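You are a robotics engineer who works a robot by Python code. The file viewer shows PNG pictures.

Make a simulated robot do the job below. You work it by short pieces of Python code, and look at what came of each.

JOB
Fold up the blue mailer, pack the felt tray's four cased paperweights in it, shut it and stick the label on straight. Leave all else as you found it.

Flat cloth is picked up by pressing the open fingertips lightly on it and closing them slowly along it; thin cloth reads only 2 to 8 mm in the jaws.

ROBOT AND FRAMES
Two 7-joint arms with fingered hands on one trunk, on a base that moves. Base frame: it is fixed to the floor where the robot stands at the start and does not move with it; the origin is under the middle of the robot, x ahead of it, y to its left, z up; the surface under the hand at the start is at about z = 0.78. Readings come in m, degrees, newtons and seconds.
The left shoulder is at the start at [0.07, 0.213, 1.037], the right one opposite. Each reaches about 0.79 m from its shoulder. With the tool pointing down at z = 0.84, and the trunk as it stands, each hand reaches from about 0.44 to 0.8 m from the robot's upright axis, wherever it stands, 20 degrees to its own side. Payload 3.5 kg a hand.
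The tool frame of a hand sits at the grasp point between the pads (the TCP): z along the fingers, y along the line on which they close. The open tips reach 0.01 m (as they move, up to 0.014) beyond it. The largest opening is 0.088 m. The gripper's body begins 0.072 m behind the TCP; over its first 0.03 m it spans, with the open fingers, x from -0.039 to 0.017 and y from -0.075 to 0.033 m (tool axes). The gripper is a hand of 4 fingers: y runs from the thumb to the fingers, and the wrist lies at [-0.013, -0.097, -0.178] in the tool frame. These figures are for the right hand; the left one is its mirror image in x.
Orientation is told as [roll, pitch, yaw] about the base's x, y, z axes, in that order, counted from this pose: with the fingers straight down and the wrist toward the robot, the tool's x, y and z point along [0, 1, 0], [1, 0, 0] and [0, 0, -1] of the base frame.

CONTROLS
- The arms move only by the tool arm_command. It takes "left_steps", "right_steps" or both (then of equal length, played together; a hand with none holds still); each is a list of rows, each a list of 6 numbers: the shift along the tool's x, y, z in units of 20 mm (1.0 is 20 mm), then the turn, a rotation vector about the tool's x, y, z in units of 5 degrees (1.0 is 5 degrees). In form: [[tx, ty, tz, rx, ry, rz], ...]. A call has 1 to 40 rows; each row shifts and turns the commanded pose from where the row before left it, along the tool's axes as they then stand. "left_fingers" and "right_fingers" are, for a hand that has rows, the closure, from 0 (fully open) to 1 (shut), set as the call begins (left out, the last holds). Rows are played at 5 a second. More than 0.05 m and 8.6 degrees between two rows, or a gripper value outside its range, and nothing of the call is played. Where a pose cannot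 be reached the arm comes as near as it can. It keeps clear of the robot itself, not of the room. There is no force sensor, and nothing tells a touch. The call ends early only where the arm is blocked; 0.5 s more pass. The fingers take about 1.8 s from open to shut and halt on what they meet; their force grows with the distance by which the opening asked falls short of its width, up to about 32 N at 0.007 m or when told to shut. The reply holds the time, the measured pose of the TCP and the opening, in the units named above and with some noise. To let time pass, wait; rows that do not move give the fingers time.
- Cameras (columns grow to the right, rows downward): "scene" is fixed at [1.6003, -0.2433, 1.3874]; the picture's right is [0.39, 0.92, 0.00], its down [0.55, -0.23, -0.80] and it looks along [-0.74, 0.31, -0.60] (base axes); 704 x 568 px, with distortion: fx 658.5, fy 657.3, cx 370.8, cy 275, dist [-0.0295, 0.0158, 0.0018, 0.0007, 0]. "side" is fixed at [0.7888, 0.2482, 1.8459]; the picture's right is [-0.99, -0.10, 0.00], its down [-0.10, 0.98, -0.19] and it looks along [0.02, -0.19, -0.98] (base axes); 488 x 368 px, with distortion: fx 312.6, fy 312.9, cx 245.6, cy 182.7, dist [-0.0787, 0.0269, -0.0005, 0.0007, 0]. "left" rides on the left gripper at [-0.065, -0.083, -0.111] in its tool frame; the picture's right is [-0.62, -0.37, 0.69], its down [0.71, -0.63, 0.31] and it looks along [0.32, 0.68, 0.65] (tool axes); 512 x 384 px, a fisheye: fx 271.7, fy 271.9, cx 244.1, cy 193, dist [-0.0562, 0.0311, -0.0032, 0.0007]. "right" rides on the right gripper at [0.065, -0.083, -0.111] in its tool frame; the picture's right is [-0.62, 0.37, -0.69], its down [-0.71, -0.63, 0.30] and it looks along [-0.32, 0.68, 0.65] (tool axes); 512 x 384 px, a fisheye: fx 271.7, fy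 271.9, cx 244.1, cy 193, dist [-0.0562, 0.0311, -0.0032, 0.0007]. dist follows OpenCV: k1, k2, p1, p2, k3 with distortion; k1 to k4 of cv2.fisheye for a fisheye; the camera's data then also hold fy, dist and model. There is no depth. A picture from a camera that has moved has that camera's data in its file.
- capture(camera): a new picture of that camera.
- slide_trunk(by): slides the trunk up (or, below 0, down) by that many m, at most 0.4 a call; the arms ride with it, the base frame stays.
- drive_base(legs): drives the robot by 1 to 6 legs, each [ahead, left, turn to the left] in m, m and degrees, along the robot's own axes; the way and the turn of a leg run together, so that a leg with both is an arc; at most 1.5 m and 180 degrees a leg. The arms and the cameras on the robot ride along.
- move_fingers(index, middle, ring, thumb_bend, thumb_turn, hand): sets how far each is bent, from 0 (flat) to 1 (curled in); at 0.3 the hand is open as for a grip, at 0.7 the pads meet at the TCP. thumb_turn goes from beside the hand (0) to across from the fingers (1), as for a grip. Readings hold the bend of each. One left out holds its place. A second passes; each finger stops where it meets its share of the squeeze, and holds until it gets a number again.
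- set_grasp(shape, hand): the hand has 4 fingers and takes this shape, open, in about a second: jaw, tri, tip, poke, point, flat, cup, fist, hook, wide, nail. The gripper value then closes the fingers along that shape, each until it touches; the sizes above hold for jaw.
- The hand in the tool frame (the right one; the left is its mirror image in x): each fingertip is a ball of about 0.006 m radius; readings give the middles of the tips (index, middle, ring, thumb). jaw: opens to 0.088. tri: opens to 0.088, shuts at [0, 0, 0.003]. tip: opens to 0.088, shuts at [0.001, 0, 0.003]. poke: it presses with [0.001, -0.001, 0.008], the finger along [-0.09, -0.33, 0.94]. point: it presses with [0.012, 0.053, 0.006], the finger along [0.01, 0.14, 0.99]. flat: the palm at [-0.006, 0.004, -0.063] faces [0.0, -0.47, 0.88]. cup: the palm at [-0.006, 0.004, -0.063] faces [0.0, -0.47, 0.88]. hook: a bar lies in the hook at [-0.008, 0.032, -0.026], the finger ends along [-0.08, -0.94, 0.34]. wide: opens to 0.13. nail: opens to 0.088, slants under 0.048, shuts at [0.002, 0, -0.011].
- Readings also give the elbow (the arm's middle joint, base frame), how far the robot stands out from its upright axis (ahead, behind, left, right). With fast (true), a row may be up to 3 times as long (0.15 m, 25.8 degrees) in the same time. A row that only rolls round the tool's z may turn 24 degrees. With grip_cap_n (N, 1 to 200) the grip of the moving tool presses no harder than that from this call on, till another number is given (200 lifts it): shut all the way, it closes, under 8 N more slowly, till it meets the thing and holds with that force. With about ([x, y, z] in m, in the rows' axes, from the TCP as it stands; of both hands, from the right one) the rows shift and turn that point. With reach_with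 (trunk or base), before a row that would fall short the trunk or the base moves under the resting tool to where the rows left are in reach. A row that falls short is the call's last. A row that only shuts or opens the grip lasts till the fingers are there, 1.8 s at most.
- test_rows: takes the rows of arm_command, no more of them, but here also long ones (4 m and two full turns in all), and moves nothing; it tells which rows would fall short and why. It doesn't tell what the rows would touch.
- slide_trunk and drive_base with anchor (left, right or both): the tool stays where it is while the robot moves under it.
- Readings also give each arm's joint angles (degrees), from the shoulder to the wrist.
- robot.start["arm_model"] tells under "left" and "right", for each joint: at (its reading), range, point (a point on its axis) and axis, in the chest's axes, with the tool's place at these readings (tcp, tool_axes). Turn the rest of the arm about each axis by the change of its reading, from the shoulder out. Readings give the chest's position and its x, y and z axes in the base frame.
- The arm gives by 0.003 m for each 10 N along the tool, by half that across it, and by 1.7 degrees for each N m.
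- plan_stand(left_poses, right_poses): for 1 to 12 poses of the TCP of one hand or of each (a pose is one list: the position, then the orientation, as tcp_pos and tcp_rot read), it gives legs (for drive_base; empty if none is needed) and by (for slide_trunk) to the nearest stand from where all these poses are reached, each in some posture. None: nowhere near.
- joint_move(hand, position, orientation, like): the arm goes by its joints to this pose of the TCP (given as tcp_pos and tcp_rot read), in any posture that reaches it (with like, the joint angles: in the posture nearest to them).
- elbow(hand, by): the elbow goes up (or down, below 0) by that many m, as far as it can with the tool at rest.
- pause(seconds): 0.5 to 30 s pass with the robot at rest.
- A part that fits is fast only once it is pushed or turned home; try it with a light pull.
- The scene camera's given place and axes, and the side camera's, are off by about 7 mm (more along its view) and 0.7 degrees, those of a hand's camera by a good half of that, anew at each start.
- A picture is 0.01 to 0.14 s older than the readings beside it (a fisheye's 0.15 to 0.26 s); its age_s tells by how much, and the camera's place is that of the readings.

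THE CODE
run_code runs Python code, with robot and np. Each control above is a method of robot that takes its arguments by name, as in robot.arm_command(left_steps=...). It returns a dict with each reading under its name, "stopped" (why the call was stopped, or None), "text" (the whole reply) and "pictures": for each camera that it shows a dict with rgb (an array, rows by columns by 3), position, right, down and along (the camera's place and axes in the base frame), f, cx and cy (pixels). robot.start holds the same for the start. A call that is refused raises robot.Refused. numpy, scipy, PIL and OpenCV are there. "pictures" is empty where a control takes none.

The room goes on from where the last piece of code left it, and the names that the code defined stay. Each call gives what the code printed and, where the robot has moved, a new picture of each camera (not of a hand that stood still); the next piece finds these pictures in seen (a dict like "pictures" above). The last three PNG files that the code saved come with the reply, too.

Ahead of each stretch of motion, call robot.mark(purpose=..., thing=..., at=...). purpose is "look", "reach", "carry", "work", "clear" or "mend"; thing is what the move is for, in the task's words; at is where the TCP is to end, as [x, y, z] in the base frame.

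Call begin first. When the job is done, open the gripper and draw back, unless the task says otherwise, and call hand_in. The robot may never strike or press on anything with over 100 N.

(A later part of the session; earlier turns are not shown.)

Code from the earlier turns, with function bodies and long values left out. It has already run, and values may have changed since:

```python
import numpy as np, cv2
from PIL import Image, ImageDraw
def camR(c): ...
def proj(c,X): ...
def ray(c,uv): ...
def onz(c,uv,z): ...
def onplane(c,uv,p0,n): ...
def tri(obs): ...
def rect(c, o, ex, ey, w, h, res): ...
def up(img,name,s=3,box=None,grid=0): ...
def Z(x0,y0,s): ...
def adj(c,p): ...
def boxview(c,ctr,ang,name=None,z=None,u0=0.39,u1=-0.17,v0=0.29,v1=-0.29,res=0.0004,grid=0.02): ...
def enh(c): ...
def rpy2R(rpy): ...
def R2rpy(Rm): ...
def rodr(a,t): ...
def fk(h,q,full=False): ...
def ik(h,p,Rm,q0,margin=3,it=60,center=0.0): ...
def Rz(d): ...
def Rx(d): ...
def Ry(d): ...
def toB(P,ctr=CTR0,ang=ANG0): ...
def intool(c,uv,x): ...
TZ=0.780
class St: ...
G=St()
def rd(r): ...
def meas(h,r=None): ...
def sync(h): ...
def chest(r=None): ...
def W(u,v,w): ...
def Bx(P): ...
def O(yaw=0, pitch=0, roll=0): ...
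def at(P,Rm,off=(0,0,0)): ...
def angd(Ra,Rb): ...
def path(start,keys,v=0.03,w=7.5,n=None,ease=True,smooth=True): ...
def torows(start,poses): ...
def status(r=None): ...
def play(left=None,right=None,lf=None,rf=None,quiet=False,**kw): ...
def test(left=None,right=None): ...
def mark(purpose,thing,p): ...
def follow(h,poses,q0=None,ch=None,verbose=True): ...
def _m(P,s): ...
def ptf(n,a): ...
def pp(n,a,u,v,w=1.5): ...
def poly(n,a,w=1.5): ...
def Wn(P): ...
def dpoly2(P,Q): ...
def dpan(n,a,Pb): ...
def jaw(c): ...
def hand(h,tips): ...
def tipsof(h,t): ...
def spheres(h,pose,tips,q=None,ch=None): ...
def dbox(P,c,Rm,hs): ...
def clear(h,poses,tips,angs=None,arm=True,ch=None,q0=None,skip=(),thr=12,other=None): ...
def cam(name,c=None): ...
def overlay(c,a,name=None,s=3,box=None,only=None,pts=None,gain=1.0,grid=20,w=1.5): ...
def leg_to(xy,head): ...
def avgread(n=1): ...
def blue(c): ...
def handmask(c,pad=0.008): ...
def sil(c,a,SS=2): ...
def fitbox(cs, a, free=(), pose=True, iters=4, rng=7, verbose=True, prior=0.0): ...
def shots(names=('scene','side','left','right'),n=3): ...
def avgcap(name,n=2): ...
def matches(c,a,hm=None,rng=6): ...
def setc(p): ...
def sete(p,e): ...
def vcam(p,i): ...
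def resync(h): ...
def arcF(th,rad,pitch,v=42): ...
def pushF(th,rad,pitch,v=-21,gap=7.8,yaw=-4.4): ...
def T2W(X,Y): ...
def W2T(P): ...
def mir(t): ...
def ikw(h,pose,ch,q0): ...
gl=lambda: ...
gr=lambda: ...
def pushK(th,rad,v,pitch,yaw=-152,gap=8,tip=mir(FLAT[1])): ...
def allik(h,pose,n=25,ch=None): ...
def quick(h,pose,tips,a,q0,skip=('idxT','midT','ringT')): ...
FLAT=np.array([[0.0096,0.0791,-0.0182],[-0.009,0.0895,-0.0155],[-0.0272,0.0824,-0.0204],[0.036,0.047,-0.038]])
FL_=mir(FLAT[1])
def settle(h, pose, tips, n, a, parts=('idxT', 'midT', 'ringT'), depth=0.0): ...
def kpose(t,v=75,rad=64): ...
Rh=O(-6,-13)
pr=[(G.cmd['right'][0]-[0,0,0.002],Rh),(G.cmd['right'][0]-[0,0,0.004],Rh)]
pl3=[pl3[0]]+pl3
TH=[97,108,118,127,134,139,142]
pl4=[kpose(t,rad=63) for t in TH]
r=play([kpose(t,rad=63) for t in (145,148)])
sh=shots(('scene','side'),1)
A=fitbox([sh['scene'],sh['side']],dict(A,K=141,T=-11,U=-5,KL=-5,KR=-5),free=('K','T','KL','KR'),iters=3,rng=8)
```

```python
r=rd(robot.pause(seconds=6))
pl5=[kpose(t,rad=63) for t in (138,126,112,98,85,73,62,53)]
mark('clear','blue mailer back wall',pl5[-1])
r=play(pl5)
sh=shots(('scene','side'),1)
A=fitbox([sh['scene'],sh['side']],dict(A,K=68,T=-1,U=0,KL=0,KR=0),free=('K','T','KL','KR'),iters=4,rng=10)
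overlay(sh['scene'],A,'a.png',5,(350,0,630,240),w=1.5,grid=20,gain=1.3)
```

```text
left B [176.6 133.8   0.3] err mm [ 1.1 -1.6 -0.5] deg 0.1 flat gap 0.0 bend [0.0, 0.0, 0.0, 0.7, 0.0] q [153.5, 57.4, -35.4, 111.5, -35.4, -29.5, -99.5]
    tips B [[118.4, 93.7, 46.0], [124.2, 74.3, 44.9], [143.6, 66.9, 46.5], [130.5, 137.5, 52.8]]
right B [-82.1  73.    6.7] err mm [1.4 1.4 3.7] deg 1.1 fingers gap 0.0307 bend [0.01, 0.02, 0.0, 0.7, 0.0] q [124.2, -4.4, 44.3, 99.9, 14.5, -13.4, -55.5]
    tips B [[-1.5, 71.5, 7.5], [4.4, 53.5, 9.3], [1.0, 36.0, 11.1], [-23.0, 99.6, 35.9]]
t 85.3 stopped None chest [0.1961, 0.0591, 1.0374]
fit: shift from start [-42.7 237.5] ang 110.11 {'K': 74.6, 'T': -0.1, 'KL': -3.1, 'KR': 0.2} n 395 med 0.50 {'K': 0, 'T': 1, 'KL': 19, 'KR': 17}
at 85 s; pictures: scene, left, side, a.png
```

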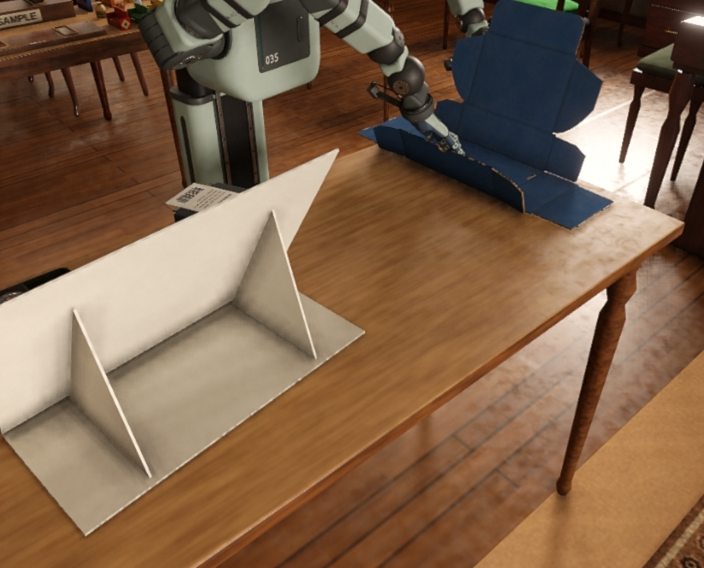

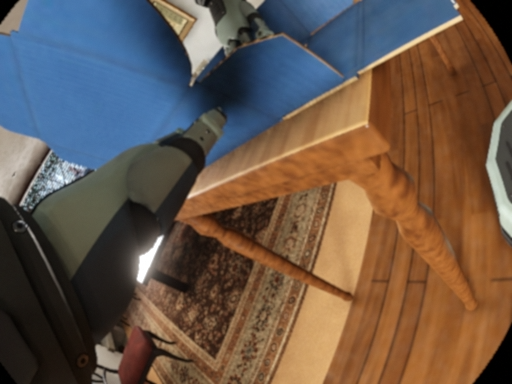

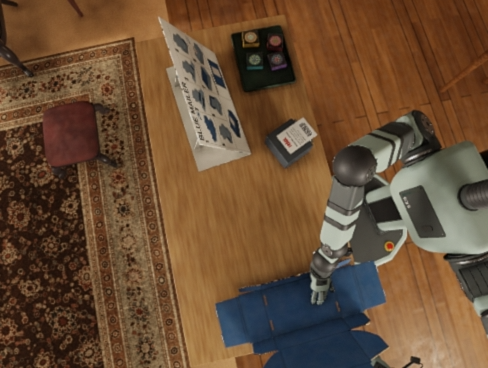

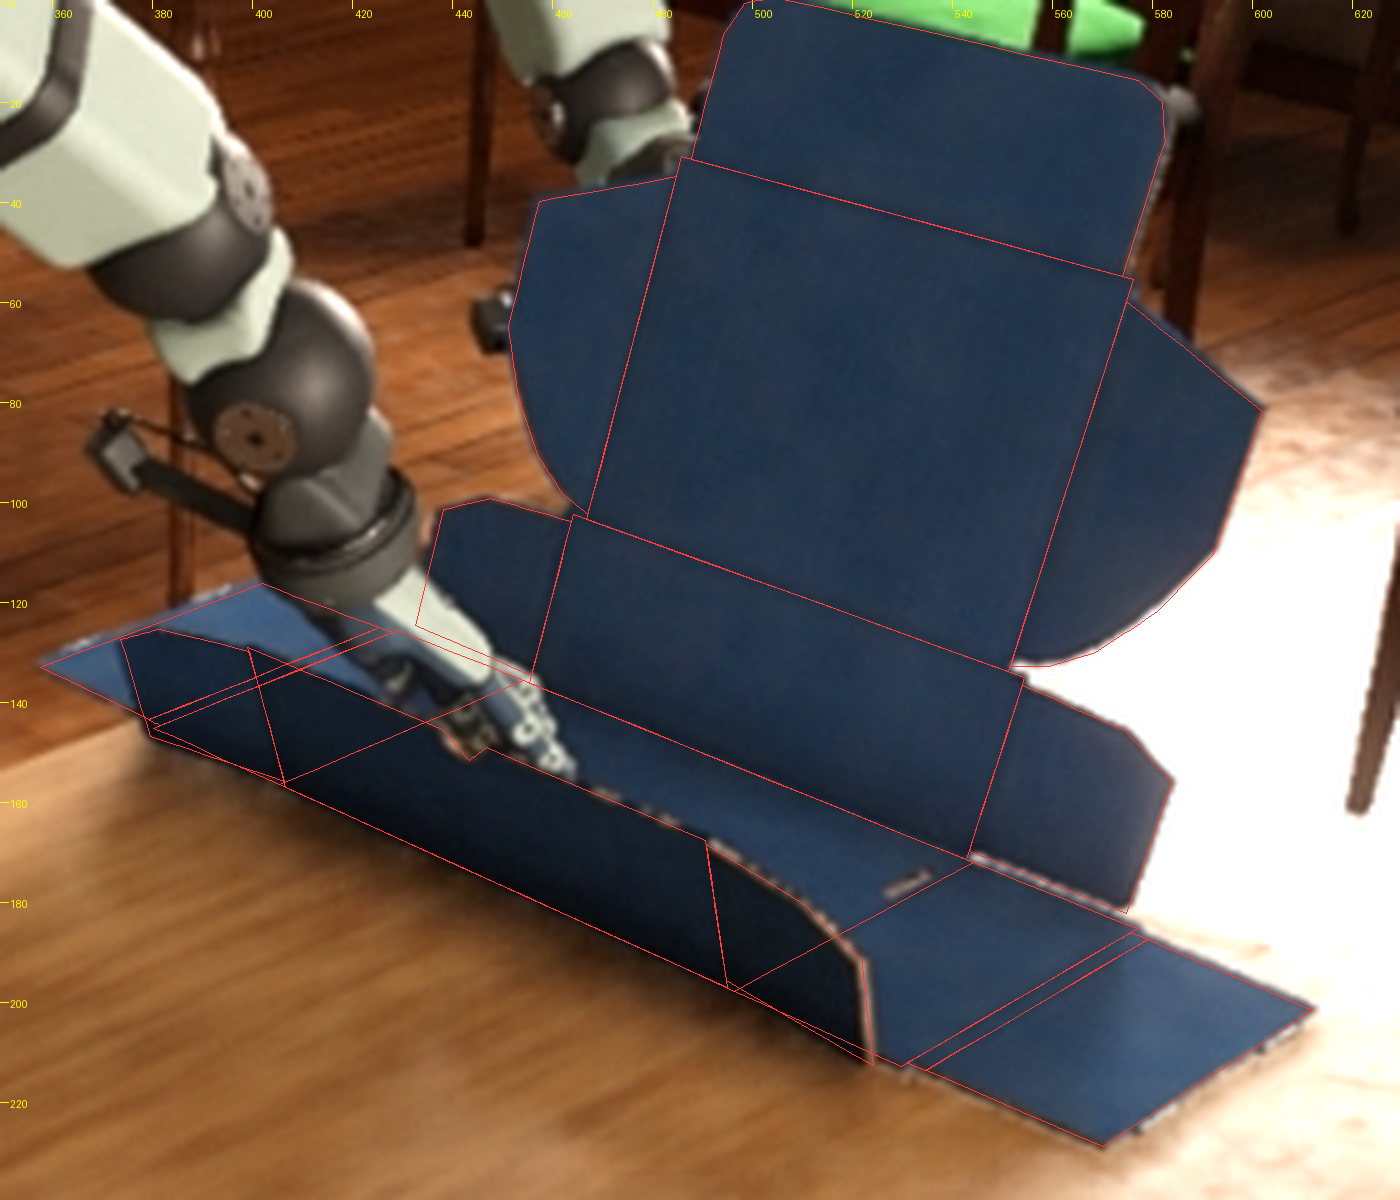

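```python
A={'F':71,'FL':-6,'FR':-6,'K':74.6,'T':0,'KL':-2,'KR':0}
resync('left')
cr0=(meas('right')[0],G.cmd['right'][1])
cl0=G.cmd['left']
pl=path(cl0,[at(W(200,150,85),O(-140,5),FL_),at(W(235,190,125),O(-148,-8),FL_)],v=0.03)
pr=path(G.cmd['right'],[(W(-92,62,45),O(-5,-10)),(W(-104,35,100),O(-2,2))],v=0.02,n=len(pl))
Ql=clear('left',pl,mir(FLAT),A,thr=10); Qr=clear('right',pr,FLAT,A,thr=8)
gr=lambda:(W(*pp('F',dict(A,F=75),-127,28)),O(0,12))
pr2=path(pr[-1],[gr()],v=0.02); Qr2=clear('right',pr2,jaw(0.2),A,thr=8,q0=Qr[-1])
# after the drive
stand=T2W(-0.30,0.0); head=-6.7; ch2=(np.r_[stand[:2],1.037],Rz(head)); cp,cR=chest(); h0=np.degrees(np.arctan2(cR[1,0],cR[0,0]))
print('leg',leg_to(stand,head),'table leg clearance',[round(float(np.linalg.norm(W2T(cp+(ch2[0]-cp)*s)-[0.048,0.052])),3) for s in (0,.25,.5,.75,1)])
cur=(G.C.copy(),G.A)
C_s=(ch2[0]+Rz(head-h0)@np.r_[G.C-cp[:2],0])[:2]; A_s=G.A+head-h0; C_e=T2W(0.135,0.20)[:2]; A_e=-6.7
print(W2T(C_s),A_s)
cr_=[]
for s in np.arange(1,15)/14:
    G.C=C_s+(C_e-C_s)*s; G.A=A_s+(A_e-A_s)*s; cr_.append(gr())
clear('right',cr_,jaw(1),None,ch=ch2,q0=Qr2[-1])
G.C,G.A=cur
```

```text
left clear: free
   q end [154.  28. -69.  99. -64. -52. -87.] min margin [16. 51. 78. 34. 20. 63. 76.]
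right clear: B/midT 3@0, table/midT 6@0
   q end [123.  17.  56. 101.  19. -20. -72.] min margin [ 46.  20.  91.  43.  63.  95. 100.]
right clear: free
   q end [111.  20.  55. 100.   9. -14. -82.] min margin [51. 41. 91. 43. 68. 97. 90.]
leg [-0.0776, 0.3363, -33.79] table leg clearance [0.429, 0.384, 0.354, 0.343, 0.352]
[0.22  0.074] 76.32080313529862
right clear: free
   q end [134. -20.  63. 127.  72.  19.  55.] min margin [36.  3. 84. 11. 12. 75. 94.]
at 85 s; pictures: none, as the robot has not moved
```

```python
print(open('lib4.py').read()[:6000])
import inspect
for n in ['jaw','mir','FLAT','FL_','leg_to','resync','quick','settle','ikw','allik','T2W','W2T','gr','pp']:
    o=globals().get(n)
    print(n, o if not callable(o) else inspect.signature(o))
status()
print(A, G.C, G.A, stand, head, C_e, A_e)
```

```text
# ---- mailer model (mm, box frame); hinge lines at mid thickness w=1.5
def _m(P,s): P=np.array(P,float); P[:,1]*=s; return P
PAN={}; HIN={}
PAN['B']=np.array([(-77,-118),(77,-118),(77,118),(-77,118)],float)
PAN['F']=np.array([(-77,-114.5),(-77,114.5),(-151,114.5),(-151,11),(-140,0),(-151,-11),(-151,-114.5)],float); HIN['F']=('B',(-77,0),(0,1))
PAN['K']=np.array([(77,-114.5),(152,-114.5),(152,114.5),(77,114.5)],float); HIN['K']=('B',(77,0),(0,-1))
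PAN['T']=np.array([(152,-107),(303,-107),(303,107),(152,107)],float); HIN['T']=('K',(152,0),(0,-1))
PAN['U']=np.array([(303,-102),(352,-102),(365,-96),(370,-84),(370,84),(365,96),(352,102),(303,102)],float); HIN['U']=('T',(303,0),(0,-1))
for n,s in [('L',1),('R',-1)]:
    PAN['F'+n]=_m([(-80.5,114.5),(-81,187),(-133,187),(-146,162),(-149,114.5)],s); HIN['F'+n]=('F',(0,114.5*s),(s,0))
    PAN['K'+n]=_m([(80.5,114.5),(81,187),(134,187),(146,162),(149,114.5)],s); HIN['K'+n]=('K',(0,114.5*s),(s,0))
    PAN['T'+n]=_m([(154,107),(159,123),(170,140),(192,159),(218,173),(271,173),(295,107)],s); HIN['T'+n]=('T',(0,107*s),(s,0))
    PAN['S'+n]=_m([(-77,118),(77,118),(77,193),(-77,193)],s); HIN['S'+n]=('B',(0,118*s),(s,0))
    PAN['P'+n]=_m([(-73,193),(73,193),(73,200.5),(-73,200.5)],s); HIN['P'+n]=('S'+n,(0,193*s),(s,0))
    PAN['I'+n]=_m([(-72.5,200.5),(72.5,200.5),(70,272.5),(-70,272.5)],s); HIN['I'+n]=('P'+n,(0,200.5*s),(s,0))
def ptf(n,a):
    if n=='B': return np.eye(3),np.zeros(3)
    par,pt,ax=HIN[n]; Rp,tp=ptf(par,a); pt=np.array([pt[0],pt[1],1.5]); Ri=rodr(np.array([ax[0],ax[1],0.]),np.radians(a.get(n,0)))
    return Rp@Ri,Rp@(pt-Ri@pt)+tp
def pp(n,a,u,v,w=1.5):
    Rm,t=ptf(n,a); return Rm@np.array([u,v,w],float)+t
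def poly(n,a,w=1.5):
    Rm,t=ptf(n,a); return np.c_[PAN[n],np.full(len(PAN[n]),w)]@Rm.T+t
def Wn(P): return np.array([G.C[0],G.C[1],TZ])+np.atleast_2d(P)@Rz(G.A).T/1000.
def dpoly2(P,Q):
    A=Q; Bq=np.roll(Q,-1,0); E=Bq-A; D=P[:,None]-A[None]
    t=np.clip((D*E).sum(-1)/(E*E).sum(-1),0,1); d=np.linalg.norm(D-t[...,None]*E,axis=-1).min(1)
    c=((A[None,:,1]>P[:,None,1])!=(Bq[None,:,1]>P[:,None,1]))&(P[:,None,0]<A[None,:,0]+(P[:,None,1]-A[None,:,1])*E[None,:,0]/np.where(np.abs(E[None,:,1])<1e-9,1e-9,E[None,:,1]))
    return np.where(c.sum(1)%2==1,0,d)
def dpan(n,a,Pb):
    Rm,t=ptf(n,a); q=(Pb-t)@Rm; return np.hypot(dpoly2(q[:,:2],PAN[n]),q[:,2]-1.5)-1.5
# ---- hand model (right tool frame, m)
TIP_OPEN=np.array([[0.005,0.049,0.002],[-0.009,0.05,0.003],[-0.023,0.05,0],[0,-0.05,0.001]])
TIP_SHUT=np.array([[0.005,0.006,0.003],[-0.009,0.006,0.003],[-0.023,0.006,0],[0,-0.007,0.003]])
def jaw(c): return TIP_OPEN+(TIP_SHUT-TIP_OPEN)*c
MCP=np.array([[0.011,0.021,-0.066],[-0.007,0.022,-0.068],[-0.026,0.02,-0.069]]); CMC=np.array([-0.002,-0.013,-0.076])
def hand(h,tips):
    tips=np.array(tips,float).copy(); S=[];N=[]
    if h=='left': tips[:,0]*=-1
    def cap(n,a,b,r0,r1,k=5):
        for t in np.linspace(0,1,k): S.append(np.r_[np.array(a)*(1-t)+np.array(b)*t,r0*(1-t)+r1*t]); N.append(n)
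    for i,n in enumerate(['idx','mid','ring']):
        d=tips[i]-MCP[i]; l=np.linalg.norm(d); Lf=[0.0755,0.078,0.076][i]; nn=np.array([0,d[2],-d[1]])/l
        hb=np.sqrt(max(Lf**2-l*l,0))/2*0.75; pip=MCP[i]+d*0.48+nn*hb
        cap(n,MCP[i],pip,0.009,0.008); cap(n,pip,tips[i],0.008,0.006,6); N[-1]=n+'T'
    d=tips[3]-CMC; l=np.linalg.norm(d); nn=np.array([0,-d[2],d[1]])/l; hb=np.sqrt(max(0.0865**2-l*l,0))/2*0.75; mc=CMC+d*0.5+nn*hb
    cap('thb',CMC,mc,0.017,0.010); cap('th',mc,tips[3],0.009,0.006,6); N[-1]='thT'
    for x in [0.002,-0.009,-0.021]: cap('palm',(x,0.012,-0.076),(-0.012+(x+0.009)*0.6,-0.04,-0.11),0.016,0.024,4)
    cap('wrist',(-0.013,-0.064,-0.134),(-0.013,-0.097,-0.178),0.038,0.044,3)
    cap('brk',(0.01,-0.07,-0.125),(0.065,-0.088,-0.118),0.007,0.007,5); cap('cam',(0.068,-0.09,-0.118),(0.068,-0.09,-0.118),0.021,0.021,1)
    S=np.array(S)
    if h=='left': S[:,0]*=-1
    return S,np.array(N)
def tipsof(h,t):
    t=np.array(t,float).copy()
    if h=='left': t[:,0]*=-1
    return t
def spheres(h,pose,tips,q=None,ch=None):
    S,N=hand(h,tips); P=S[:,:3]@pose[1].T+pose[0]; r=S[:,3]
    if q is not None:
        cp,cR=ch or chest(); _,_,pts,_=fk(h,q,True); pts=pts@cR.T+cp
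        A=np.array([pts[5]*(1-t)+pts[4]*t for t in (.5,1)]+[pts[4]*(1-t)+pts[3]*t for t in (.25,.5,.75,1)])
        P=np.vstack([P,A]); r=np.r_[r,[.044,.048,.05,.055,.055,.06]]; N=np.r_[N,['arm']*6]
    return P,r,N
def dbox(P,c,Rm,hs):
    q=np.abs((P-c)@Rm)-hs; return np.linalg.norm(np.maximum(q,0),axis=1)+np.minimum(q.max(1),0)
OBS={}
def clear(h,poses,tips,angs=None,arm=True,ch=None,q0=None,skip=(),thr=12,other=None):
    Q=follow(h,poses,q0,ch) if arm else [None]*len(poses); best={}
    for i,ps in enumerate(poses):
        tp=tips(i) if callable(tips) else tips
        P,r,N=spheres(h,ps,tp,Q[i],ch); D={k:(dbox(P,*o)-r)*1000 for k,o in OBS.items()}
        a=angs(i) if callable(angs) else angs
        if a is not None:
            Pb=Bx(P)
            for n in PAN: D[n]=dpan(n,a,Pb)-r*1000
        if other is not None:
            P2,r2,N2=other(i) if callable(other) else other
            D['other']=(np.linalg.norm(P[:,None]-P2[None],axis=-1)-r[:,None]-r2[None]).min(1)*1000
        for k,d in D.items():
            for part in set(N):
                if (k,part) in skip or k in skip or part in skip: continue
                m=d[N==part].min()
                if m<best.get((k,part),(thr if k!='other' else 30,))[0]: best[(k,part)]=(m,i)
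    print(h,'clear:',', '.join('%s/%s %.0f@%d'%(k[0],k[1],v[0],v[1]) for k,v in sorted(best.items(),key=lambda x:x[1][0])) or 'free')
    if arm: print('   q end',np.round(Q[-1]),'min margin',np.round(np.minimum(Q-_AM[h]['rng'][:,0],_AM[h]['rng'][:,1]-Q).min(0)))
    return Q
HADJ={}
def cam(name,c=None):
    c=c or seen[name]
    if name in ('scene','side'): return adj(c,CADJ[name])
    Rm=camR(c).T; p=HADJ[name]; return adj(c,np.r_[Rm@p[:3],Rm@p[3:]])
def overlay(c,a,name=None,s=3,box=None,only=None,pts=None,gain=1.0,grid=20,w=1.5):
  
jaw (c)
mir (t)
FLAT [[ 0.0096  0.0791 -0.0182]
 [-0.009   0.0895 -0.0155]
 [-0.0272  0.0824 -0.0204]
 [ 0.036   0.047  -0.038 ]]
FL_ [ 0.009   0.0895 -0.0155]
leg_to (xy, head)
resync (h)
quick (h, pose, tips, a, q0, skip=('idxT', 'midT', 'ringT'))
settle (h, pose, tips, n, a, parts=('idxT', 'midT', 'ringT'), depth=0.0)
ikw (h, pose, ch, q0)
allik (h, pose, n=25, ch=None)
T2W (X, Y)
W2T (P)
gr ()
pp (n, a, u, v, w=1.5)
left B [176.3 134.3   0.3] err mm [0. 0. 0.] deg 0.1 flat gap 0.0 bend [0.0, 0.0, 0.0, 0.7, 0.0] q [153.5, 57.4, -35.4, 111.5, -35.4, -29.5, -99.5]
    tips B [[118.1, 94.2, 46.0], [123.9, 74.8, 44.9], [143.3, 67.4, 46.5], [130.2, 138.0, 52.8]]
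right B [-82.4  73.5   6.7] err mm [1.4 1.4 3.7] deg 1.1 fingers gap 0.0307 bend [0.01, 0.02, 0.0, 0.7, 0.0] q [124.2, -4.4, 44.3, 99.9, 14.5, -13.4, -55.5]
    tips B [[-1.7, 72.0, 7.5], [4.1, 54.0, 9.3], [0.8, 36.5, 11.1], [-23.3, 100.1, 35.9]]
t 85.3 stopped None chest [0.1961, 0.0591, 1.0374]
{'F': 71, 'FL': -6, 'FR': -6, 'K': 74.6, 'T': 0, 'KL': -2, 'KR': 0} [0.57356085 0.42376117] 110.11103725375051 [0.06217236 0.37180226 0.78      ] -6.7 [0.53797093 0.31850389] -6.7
at 85 s; pictures: none, as the robot has not moved
```

```python
S=shots(n=2)
overlay(S['scene'],A,'a.png',s=2,grid=50)
overlay(S['side'],A,'b.png',s=3,grid=50)
im=Image.new('RGB',(1024*2,768))
im.paste(up(S['left']['rgb'],None,2),(0,0)); im.paste(up(S['right']['rgb'],None,2),(1024,0)); im.save('c.png')
```

```text
at 85 s; pictures: a.png, b.png
```

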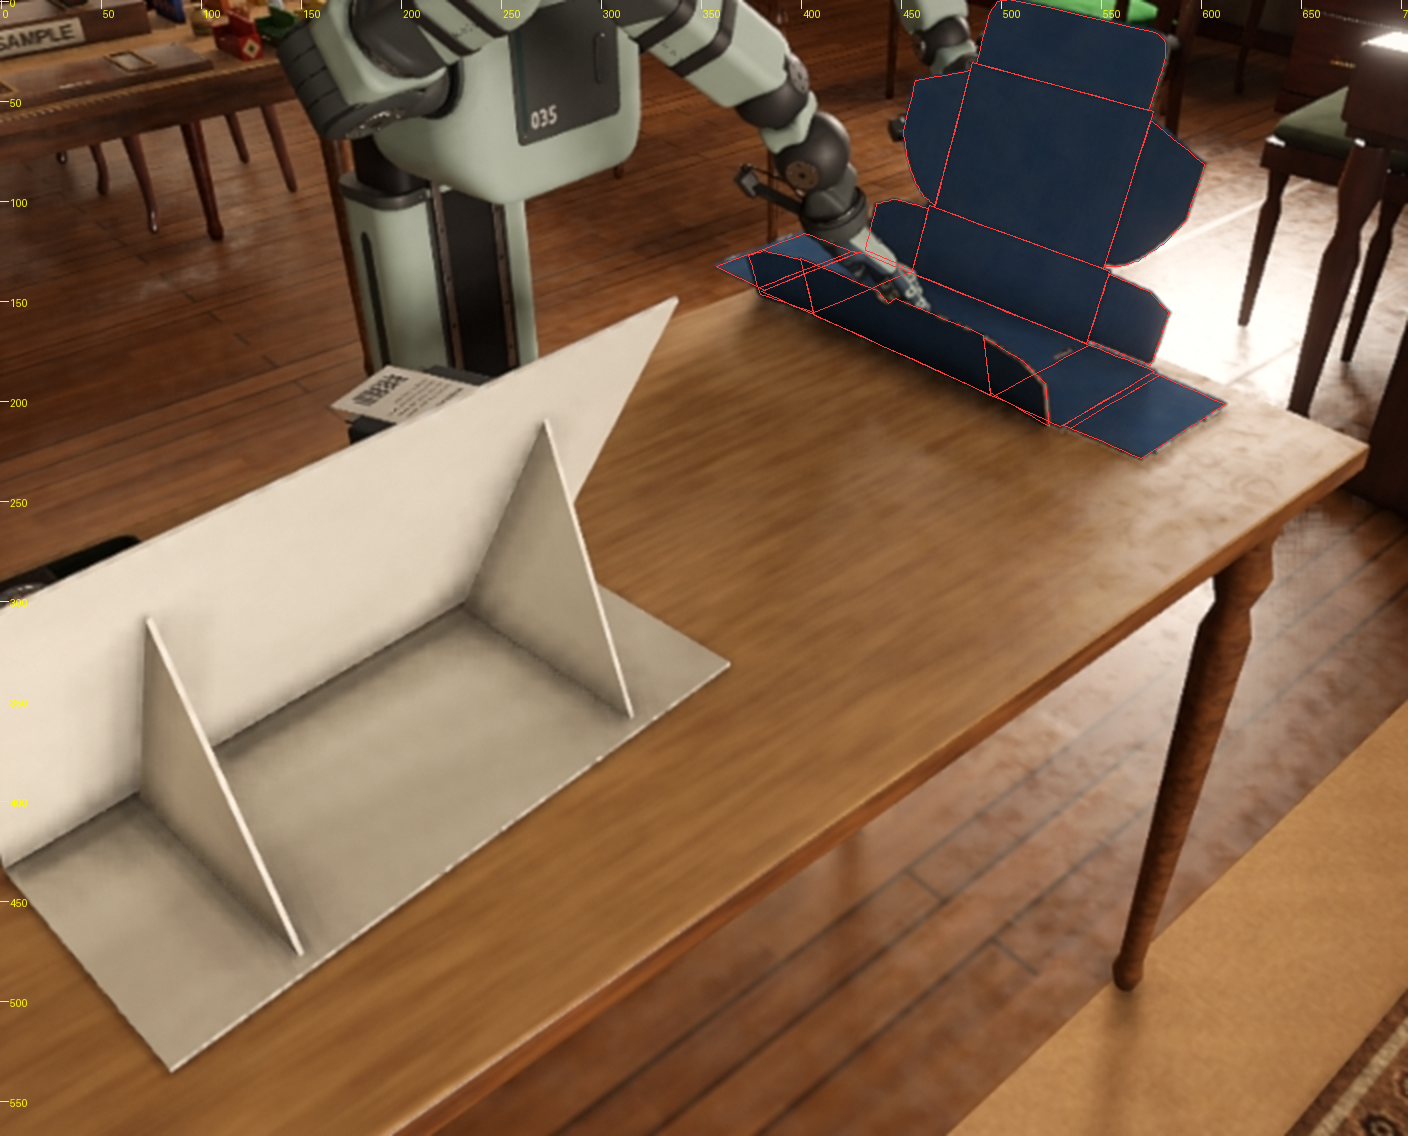

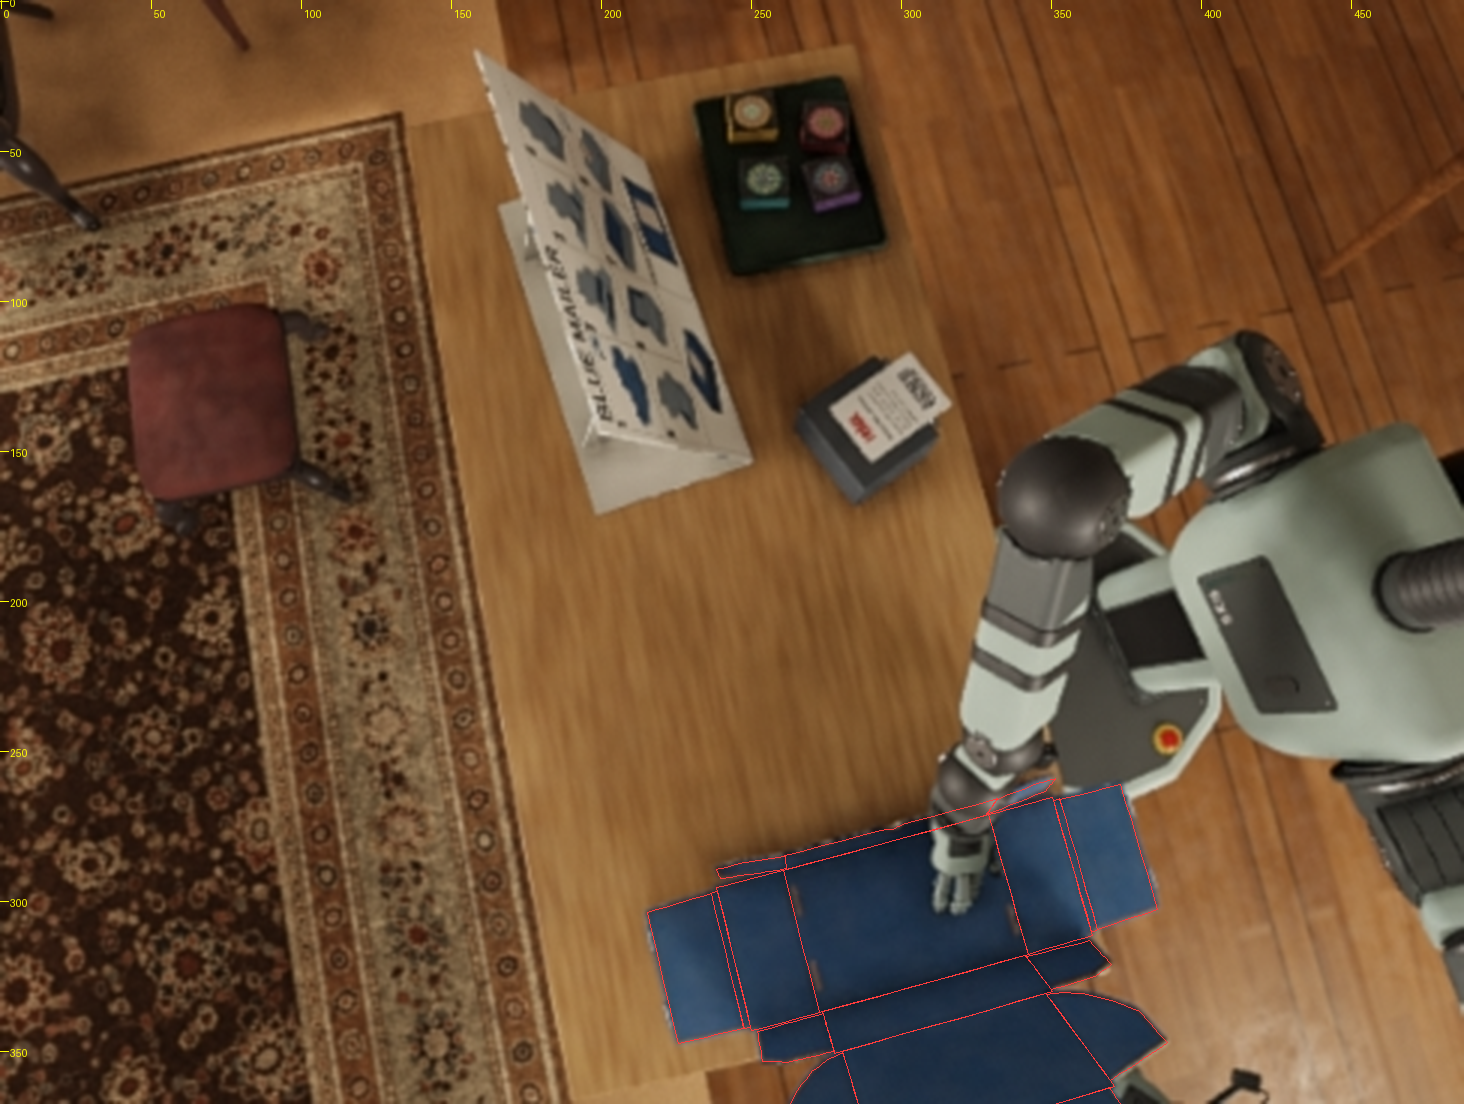

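```python
im=Image.new('RGB',(1536,576))
im.paste(overlay(S['left'],A,None,s=1.5,grid=0),(0,0)); im.paste(overlay(S['right'],A,None,s=1.5,grid=0),(768,0)); im.save('c.png')
for nm,P in [('pl',pl),('pr',pr),('pr2',pr2)]:
    print(nm,len(P)); print(np.round([Bx(p[0]) for p in P]))
print(Bx(gr()[0]), R2rpy(gr()[1]))
print(leg_to(stand,head))
print({k:v for k,v in G.last.items() if k not in('text','pictures')})
test(pl,pr)
```

```text
pl 8
[[195. 153.  10.]
 [213. 171.  21.]
 [232. 188.  35.]
 [250. 204.  51.]
 [269. 219.  70.]
 [286. 232.  91.]
 [300. 241. 110.]
 [307. 246. 122.]]
pr 8
[[ -86.   70.   16.]
 [ -89.   67.   29.]
 [ -92.   63.   42.]
 [ -94.   58.   56.]
 [ -97.   52.   70.]
 [-100.   45.   83.]
 [-103.   39.   94.]
 [-104.   35.  100.]]
pr2 3
[[-99.  33.  83.]
 [-95.  30.  67.]
 [-90.  28.  50.]]
[-89.94095226  28.          49.79629131] [  0.         -12.         110.11103725]
[-0.0776, 0.3363, -33.79]
{'stopped': None, 'time_s': 85.3, 'left_tcp_pos': [0.3868, 0.5431, 0.7803], 'left_tcp_rot': [0.0, -19.5, -27.1], 'left_finger_gap': 0.0, 'left_shape': 'flat', 'left_bend': [0.0, 0.0, 0.0, 0.7, 0.0], 'left_fingertips': [[-0.0101, 0.0812, -0.0197], [0.0081, 0.0892, -0.0157], [0.0267, 0.0811, -0.0203], [-0.034, 0.047, -0.039]], 'left_joint angles': [153.5, 57.4, -35.4, 111.5, -35.4, -29.5, -99.5], 'left_elbow': [0.1179, 0.5482, 1.1572], 'right_tcp_pos': [0.5329, 0.3211, 0.7867], 'right_tcp_rot': [0.1, 11.9, 103.3], 'right_finger_gap': 0.0307, 'right_shape': 'fingers', 'right_bend': [0.01, 0.02, 0.0, 0.7, 0.0], 'right_fingertips': [[0.0081, 0.0784, -0.0173], [-0.009, 0.0858, -0.0208], [-0.0268, 0.0842, -0.0223], [0.0335, 0.0483, -0.04]], 'right_joint angles': [124.2, -4.4, 44.3, 99.9, 14.5, -13.4, -55.5], 'right_elbow': [0.5588, 0.0538, 1.1873], "left joints allow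 a turn about the tool's z of": [120.0, -90.0], 'trunk travel left (down, up)': [-0.6, 0.24], 'robot x, y, heading': [0.1926, 0.0573, 27.1], 'stands out': [0.477, 0.265, 0.55, 0.272], 'chest position': [0.1961, 0.0591, 1.0374], 'chest axes': [[0.8903, 0.4554, -0.0022], [-0.4554, 0.8903, -0.0016], [0.0012, 0.0024, 1.0]]}
every row is in reach
left fingertips at the last pose, as now bent (base frame): [[0.296, 0.568, 0.911], [0.314, 0.579, 0.906], [0.32, 0.597, 0.911], [0.257, 0.568, 0.934]]
right fingertips at the last pose, as now bent (base frame): [[0.544, 0.384, 0.9], [0.558, 0.398, 0.904], [0.576, 0.401, 0.905], [0.53, 0.347, 0.922]]
at 85 s; pictures: scene, side, c.png
```

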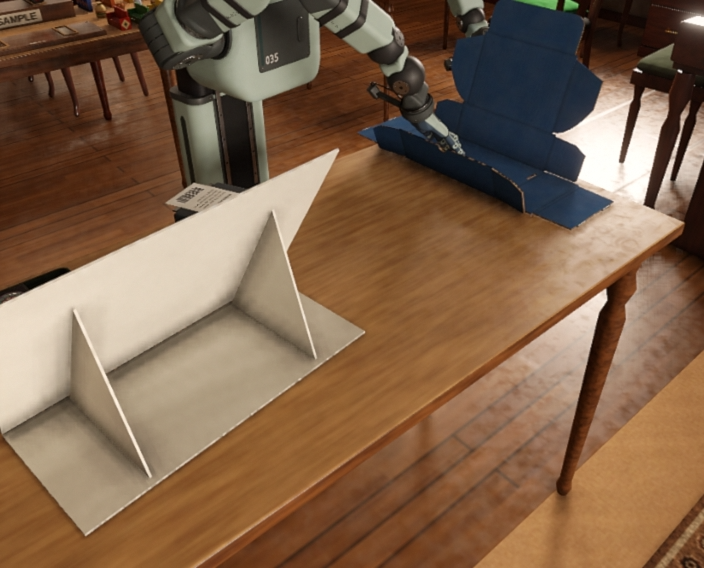

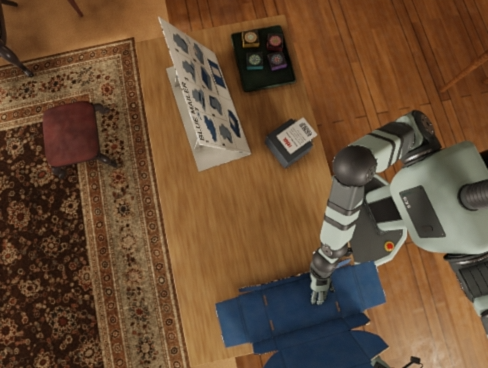

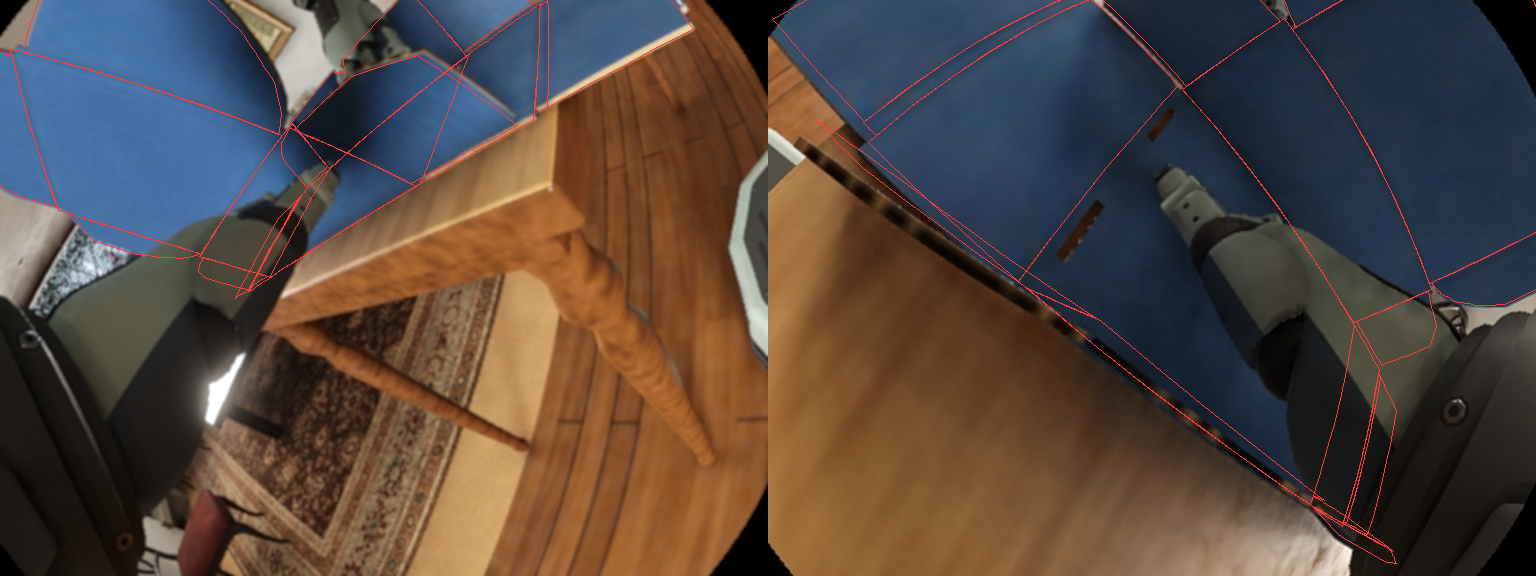

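```python
mark('reach','blue mailer (front wall)',gr())
play(pl,pr,quiet=True)
rd(robot.set_grasp(shape='jaw',hand='right'))
status()
S=shots(('scene','right'),n=2)
A=fitbox([S['scene'],S['right']],A,free=('F','K'))
overlay(S['right'],A,'a.png',s=2,grid=0,pts=[gr()[0]])
```

```text
left B [306.  245.6 122.6] err mm [-1.3 -0.1  0.5] deg 0.1 flat gap 0.0 bend [0.0, 0.0, 0.0, 0.7, 0.0] q [156.4, 27.2, -68.1, 100.8, -60.4, -52.9, -89.8]
    tips B [[230.2, 210.0, 131.0], [233.6, 190.7, 125.9], [249.7, 178.9, 131.6], [243.9, 246.9, 154.8]]
right B [-105.5   35.6  100. ] err mm [-1.5  0.6  0. ] deg 0.2 jaw gap 0.0815 bend [0.31, 0.28, 0.27, 0.33, 0.89] q [130.8, 12.2, 44.6, 102.8, 5.6, -20.8, -65.0]
    tips B [[-55.9, 38.6, 99.4], [-53.3, 25.3, 99.8], [-52.3, 10.1, 102.7], [-149.2, 44.8, 96.0]]
t 88.9 stopped None chest [0.1964, 0.0607, 1.0372]
fit: shift from start [-42.6 235.5] ang 110.48 {'F': 68.8, 'K': 73.6} n 395 med 0.74 {'F': 49, 'K': 1}
at 89 s; pictures: scene, right, left, side, a.png
```

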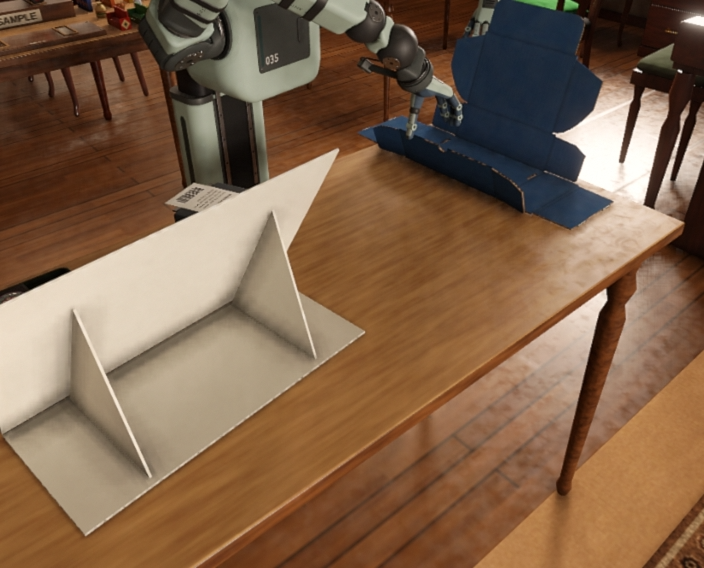

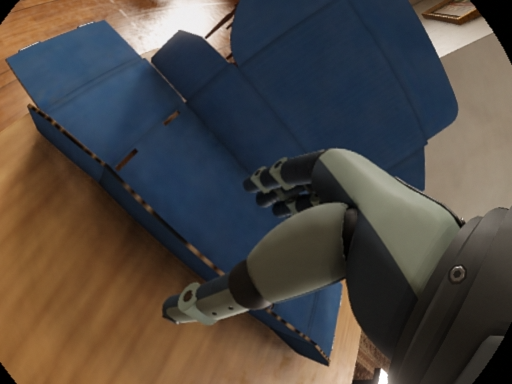

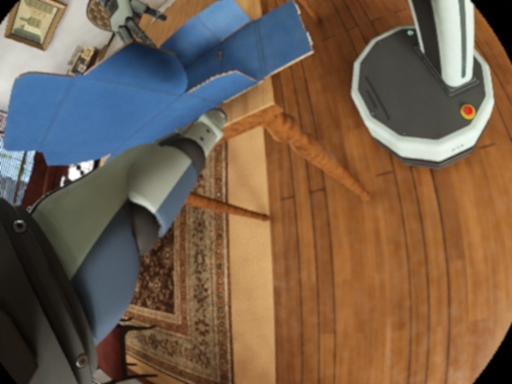

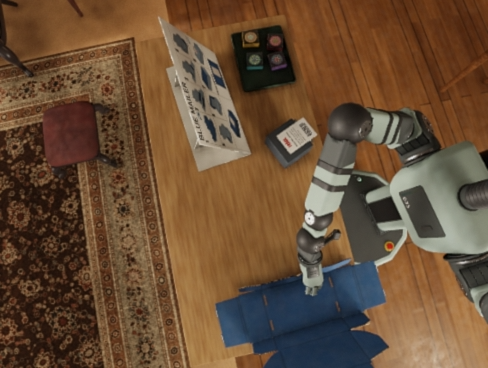

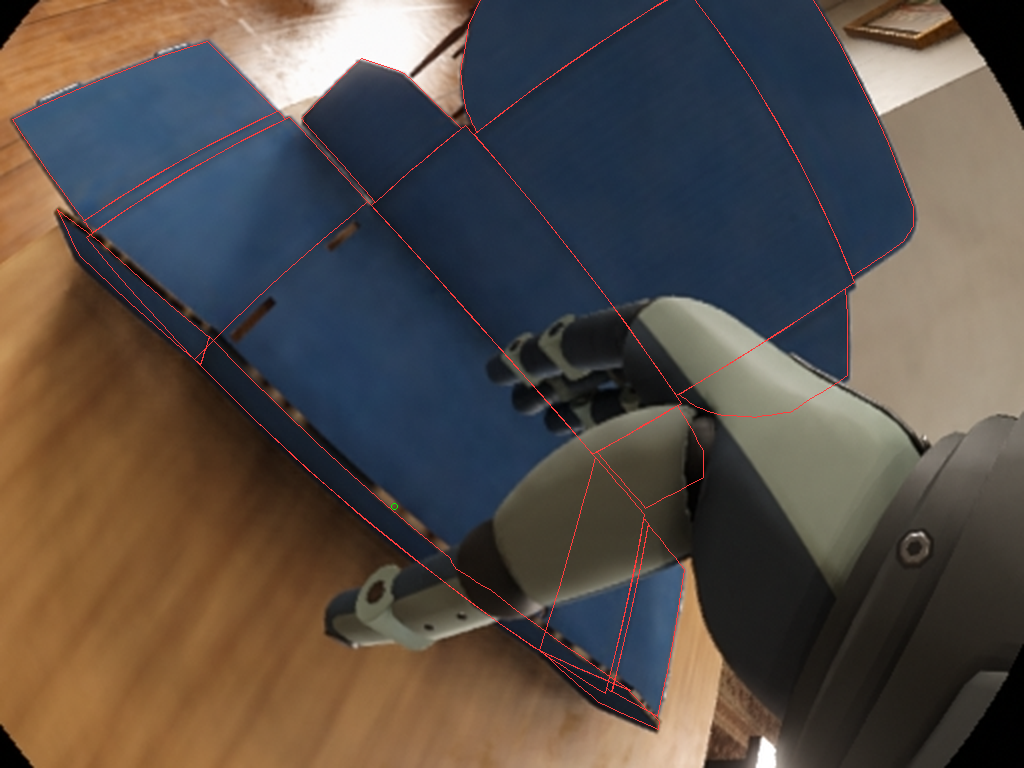

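```python
resync('right'); resync('left')
g=gr()
pr2=path(G.cmd['right'],[g],n=4)
clear('right',pr2,jaw(0.2),A)
play(right=pr2,rf=0.3,quiet=True)
r=play(right=[g]*2,rf=1.0,grip_cap_n=30)
print(r['text'][:400])
```

```text
right clear: free
   q end [117.  16.  45. 100.  -1. -15. -77.] min margin [ 43.  36. 102.  42.  80.  96.  95.]
left B [309.6 244.1 122.6] err mm [0.  0.1 0. ] deg 0.1 flat gap 0.0 bend [0.0, 0.0, 0.0, 0.7, 0.0] q [156.4, 27.2, -68.2, 100.8, -60.4, -52.9, -89.8]
    tips B [[233.5, 209.0, 131.0], [236.8, 189.6, 125.9], [252.9, 177.7, 131.6], [247.5, 245.7, 154.8]]
right B [-88.8  28.9  49.6] err mm [ 1.1  0.9 -0.2] deg 0.1 jaw gap 0.0003 bend [0.71, 0.71, 0.71, 0.67, 1.0] q [119.1, 14.9, 42.2, 101.0, -4.7, -14.1, -74.9]
    tips B [[-87.5, 34.2, 47.3], [-86.7, 19.9, 47.1], [-87.5, 5.7, 48.9], [-97.2, 30.0, 45.1]]
t 93.4 stopped None chest [0.1964, 0.0607, 1.0372]
time_s: 93.4
left_tcp_pos: [0.2376, 0.6266, 0.9026]
left_tcp_rot: [0.0, 7.9, -37.8]
left_finger_gap: 0.0
left_shape: flat
left_bend: [0.0, 0.0, 0.0, 0.7, 0.0]
left_fingertips: [[-0.0101, 0.0812, -0.0197], [0.0081, 0.0892, -0.0157], [0.0267, 0.0811, -0.0203], [-0.034, 0.047, -0.039]]
left_joint angles: [156.4, 27.2, -68.2, 100.8, -60.4, -52.9, -89.8]
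left_elbow: [0.1877, 0.4681, 1.2602]
right_tcp_p
at 93 s; pictures: scene, right, side
```

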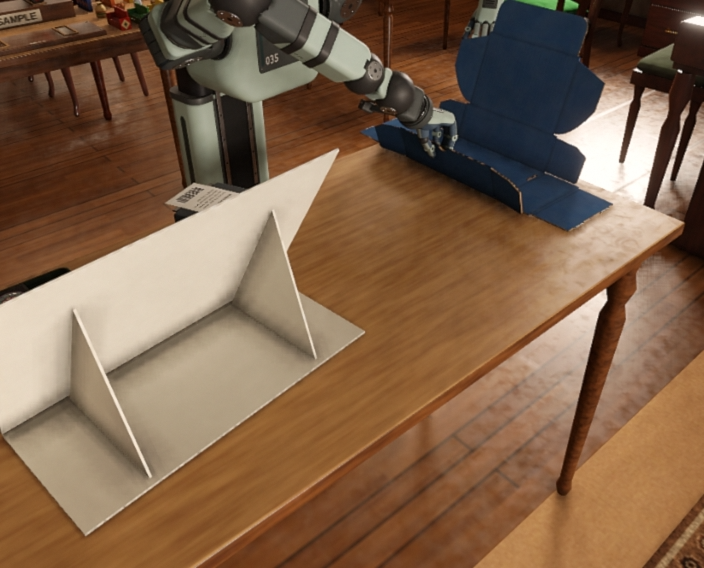

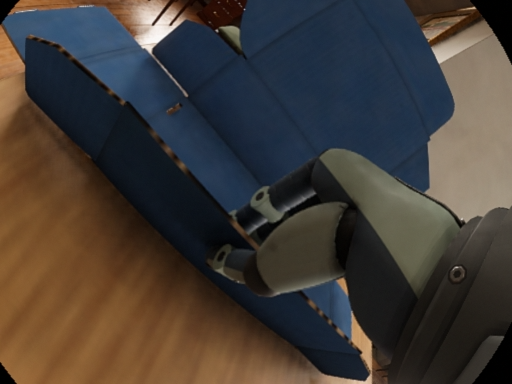

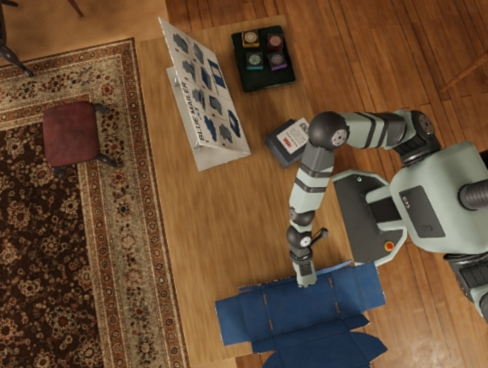

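```python
S=shots(('scene','side','right'),n=1)
A=fitbox([S['scene'],S['side'],S['right']],A,free=('F','K'))
pR,RR=meas('right')
def boxT():
    T=np.eye(4); T[:3,:3]=Rz(G.A); T[:3,3]=[G.C[0],G.C[1],TZ]; return T
def poseT(ps):
    T=np.eye(4); T[:3,:3]=ps[1]; T[:3,3]=ps[0]; return T
G.HB=np.linalg.inv(poseT(meas('right')))@boxT()
def boxfromhand(h='right'):
    T=poseT(meas(h))@G.HB; G.C=T[:2,3].copy(); G.A=np.degrees(np.arctan2(T[1,0],T[0,0]))
leg=leg_to(stand,head); print(leg)
cp,cR=chest()
pe=np.r_[stand[:2],0]+Rz(head-27.1)@(pR-np.r_[0.1926,0.0573,0])
mark('carry','blue mailer',pe)
r=rd(robot.drive_base(legs=[leg]))
sync('left');sync('right'); boxfromhand()
status(); print(r['robot x, y, heading'], W2T(G.C), G.A)
S=shots(('scene','side','right'),n=1)
A=fitbox([S['scene'],S['side'],S['right']],A,free=('F','K'))
print(W2T(G.C))
overlay(S['side'],A,'a.png',s=2,grid=0)
```

```text
fit: shift from start [-41.2 235. ] ang 110.11 {'F': 67.4, 'K': 72.8} n 366 med 0.80 {'F': 68, 'K': 0}
[-0.0782, 0.3348, -33.79]
left B [308.6 249.1 122.3] err mm [0. 0. 0.] deg 0.0 flat gap 0.0 bend [0.0, 0.0, 0.0, 0.7, 0.0] q [156.4, 27.0, -68.1, 100.9, -60.4, -52.9, -89.8]
    tips B [[232.7, 213.6, 130.4], [236.1, 194.3, 125.3], [252.2, 182.4, 130.9], [246.4, 250.3, 154.3]]
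right B [-88.8  29.8  49.4] err mm [0. 0. 0.] deg 0.0 jaw gap 0.0003 bend [0.71, 0.72, 0.72, 0.68, 1.0] q [119.1, 15.1, 42.1, 101.0, -4.7, -14.2, -75.0]
    tips B [[-87.5, 35.1, 47.1], [-88.5, 20.4, 46.3], [-89.8, 6.3, 49.4], [-97.1, 30.8, 44.8]]
t 96.0 stopped None chest [0.0634, 0.369, 1.0358]
[0.061, 0.3699, -6.2] [0.22  0.079] 76.58567092537638
fit: shift from start [-18.6 259. ] ang 70.46 {'F': 71.1, 'K': 67.9} n 468 med 0.51 {'F': 50, 'K': 0}
[0.222 0.086]
at 96 s; pictures: scene, right, left, side, a.png
```

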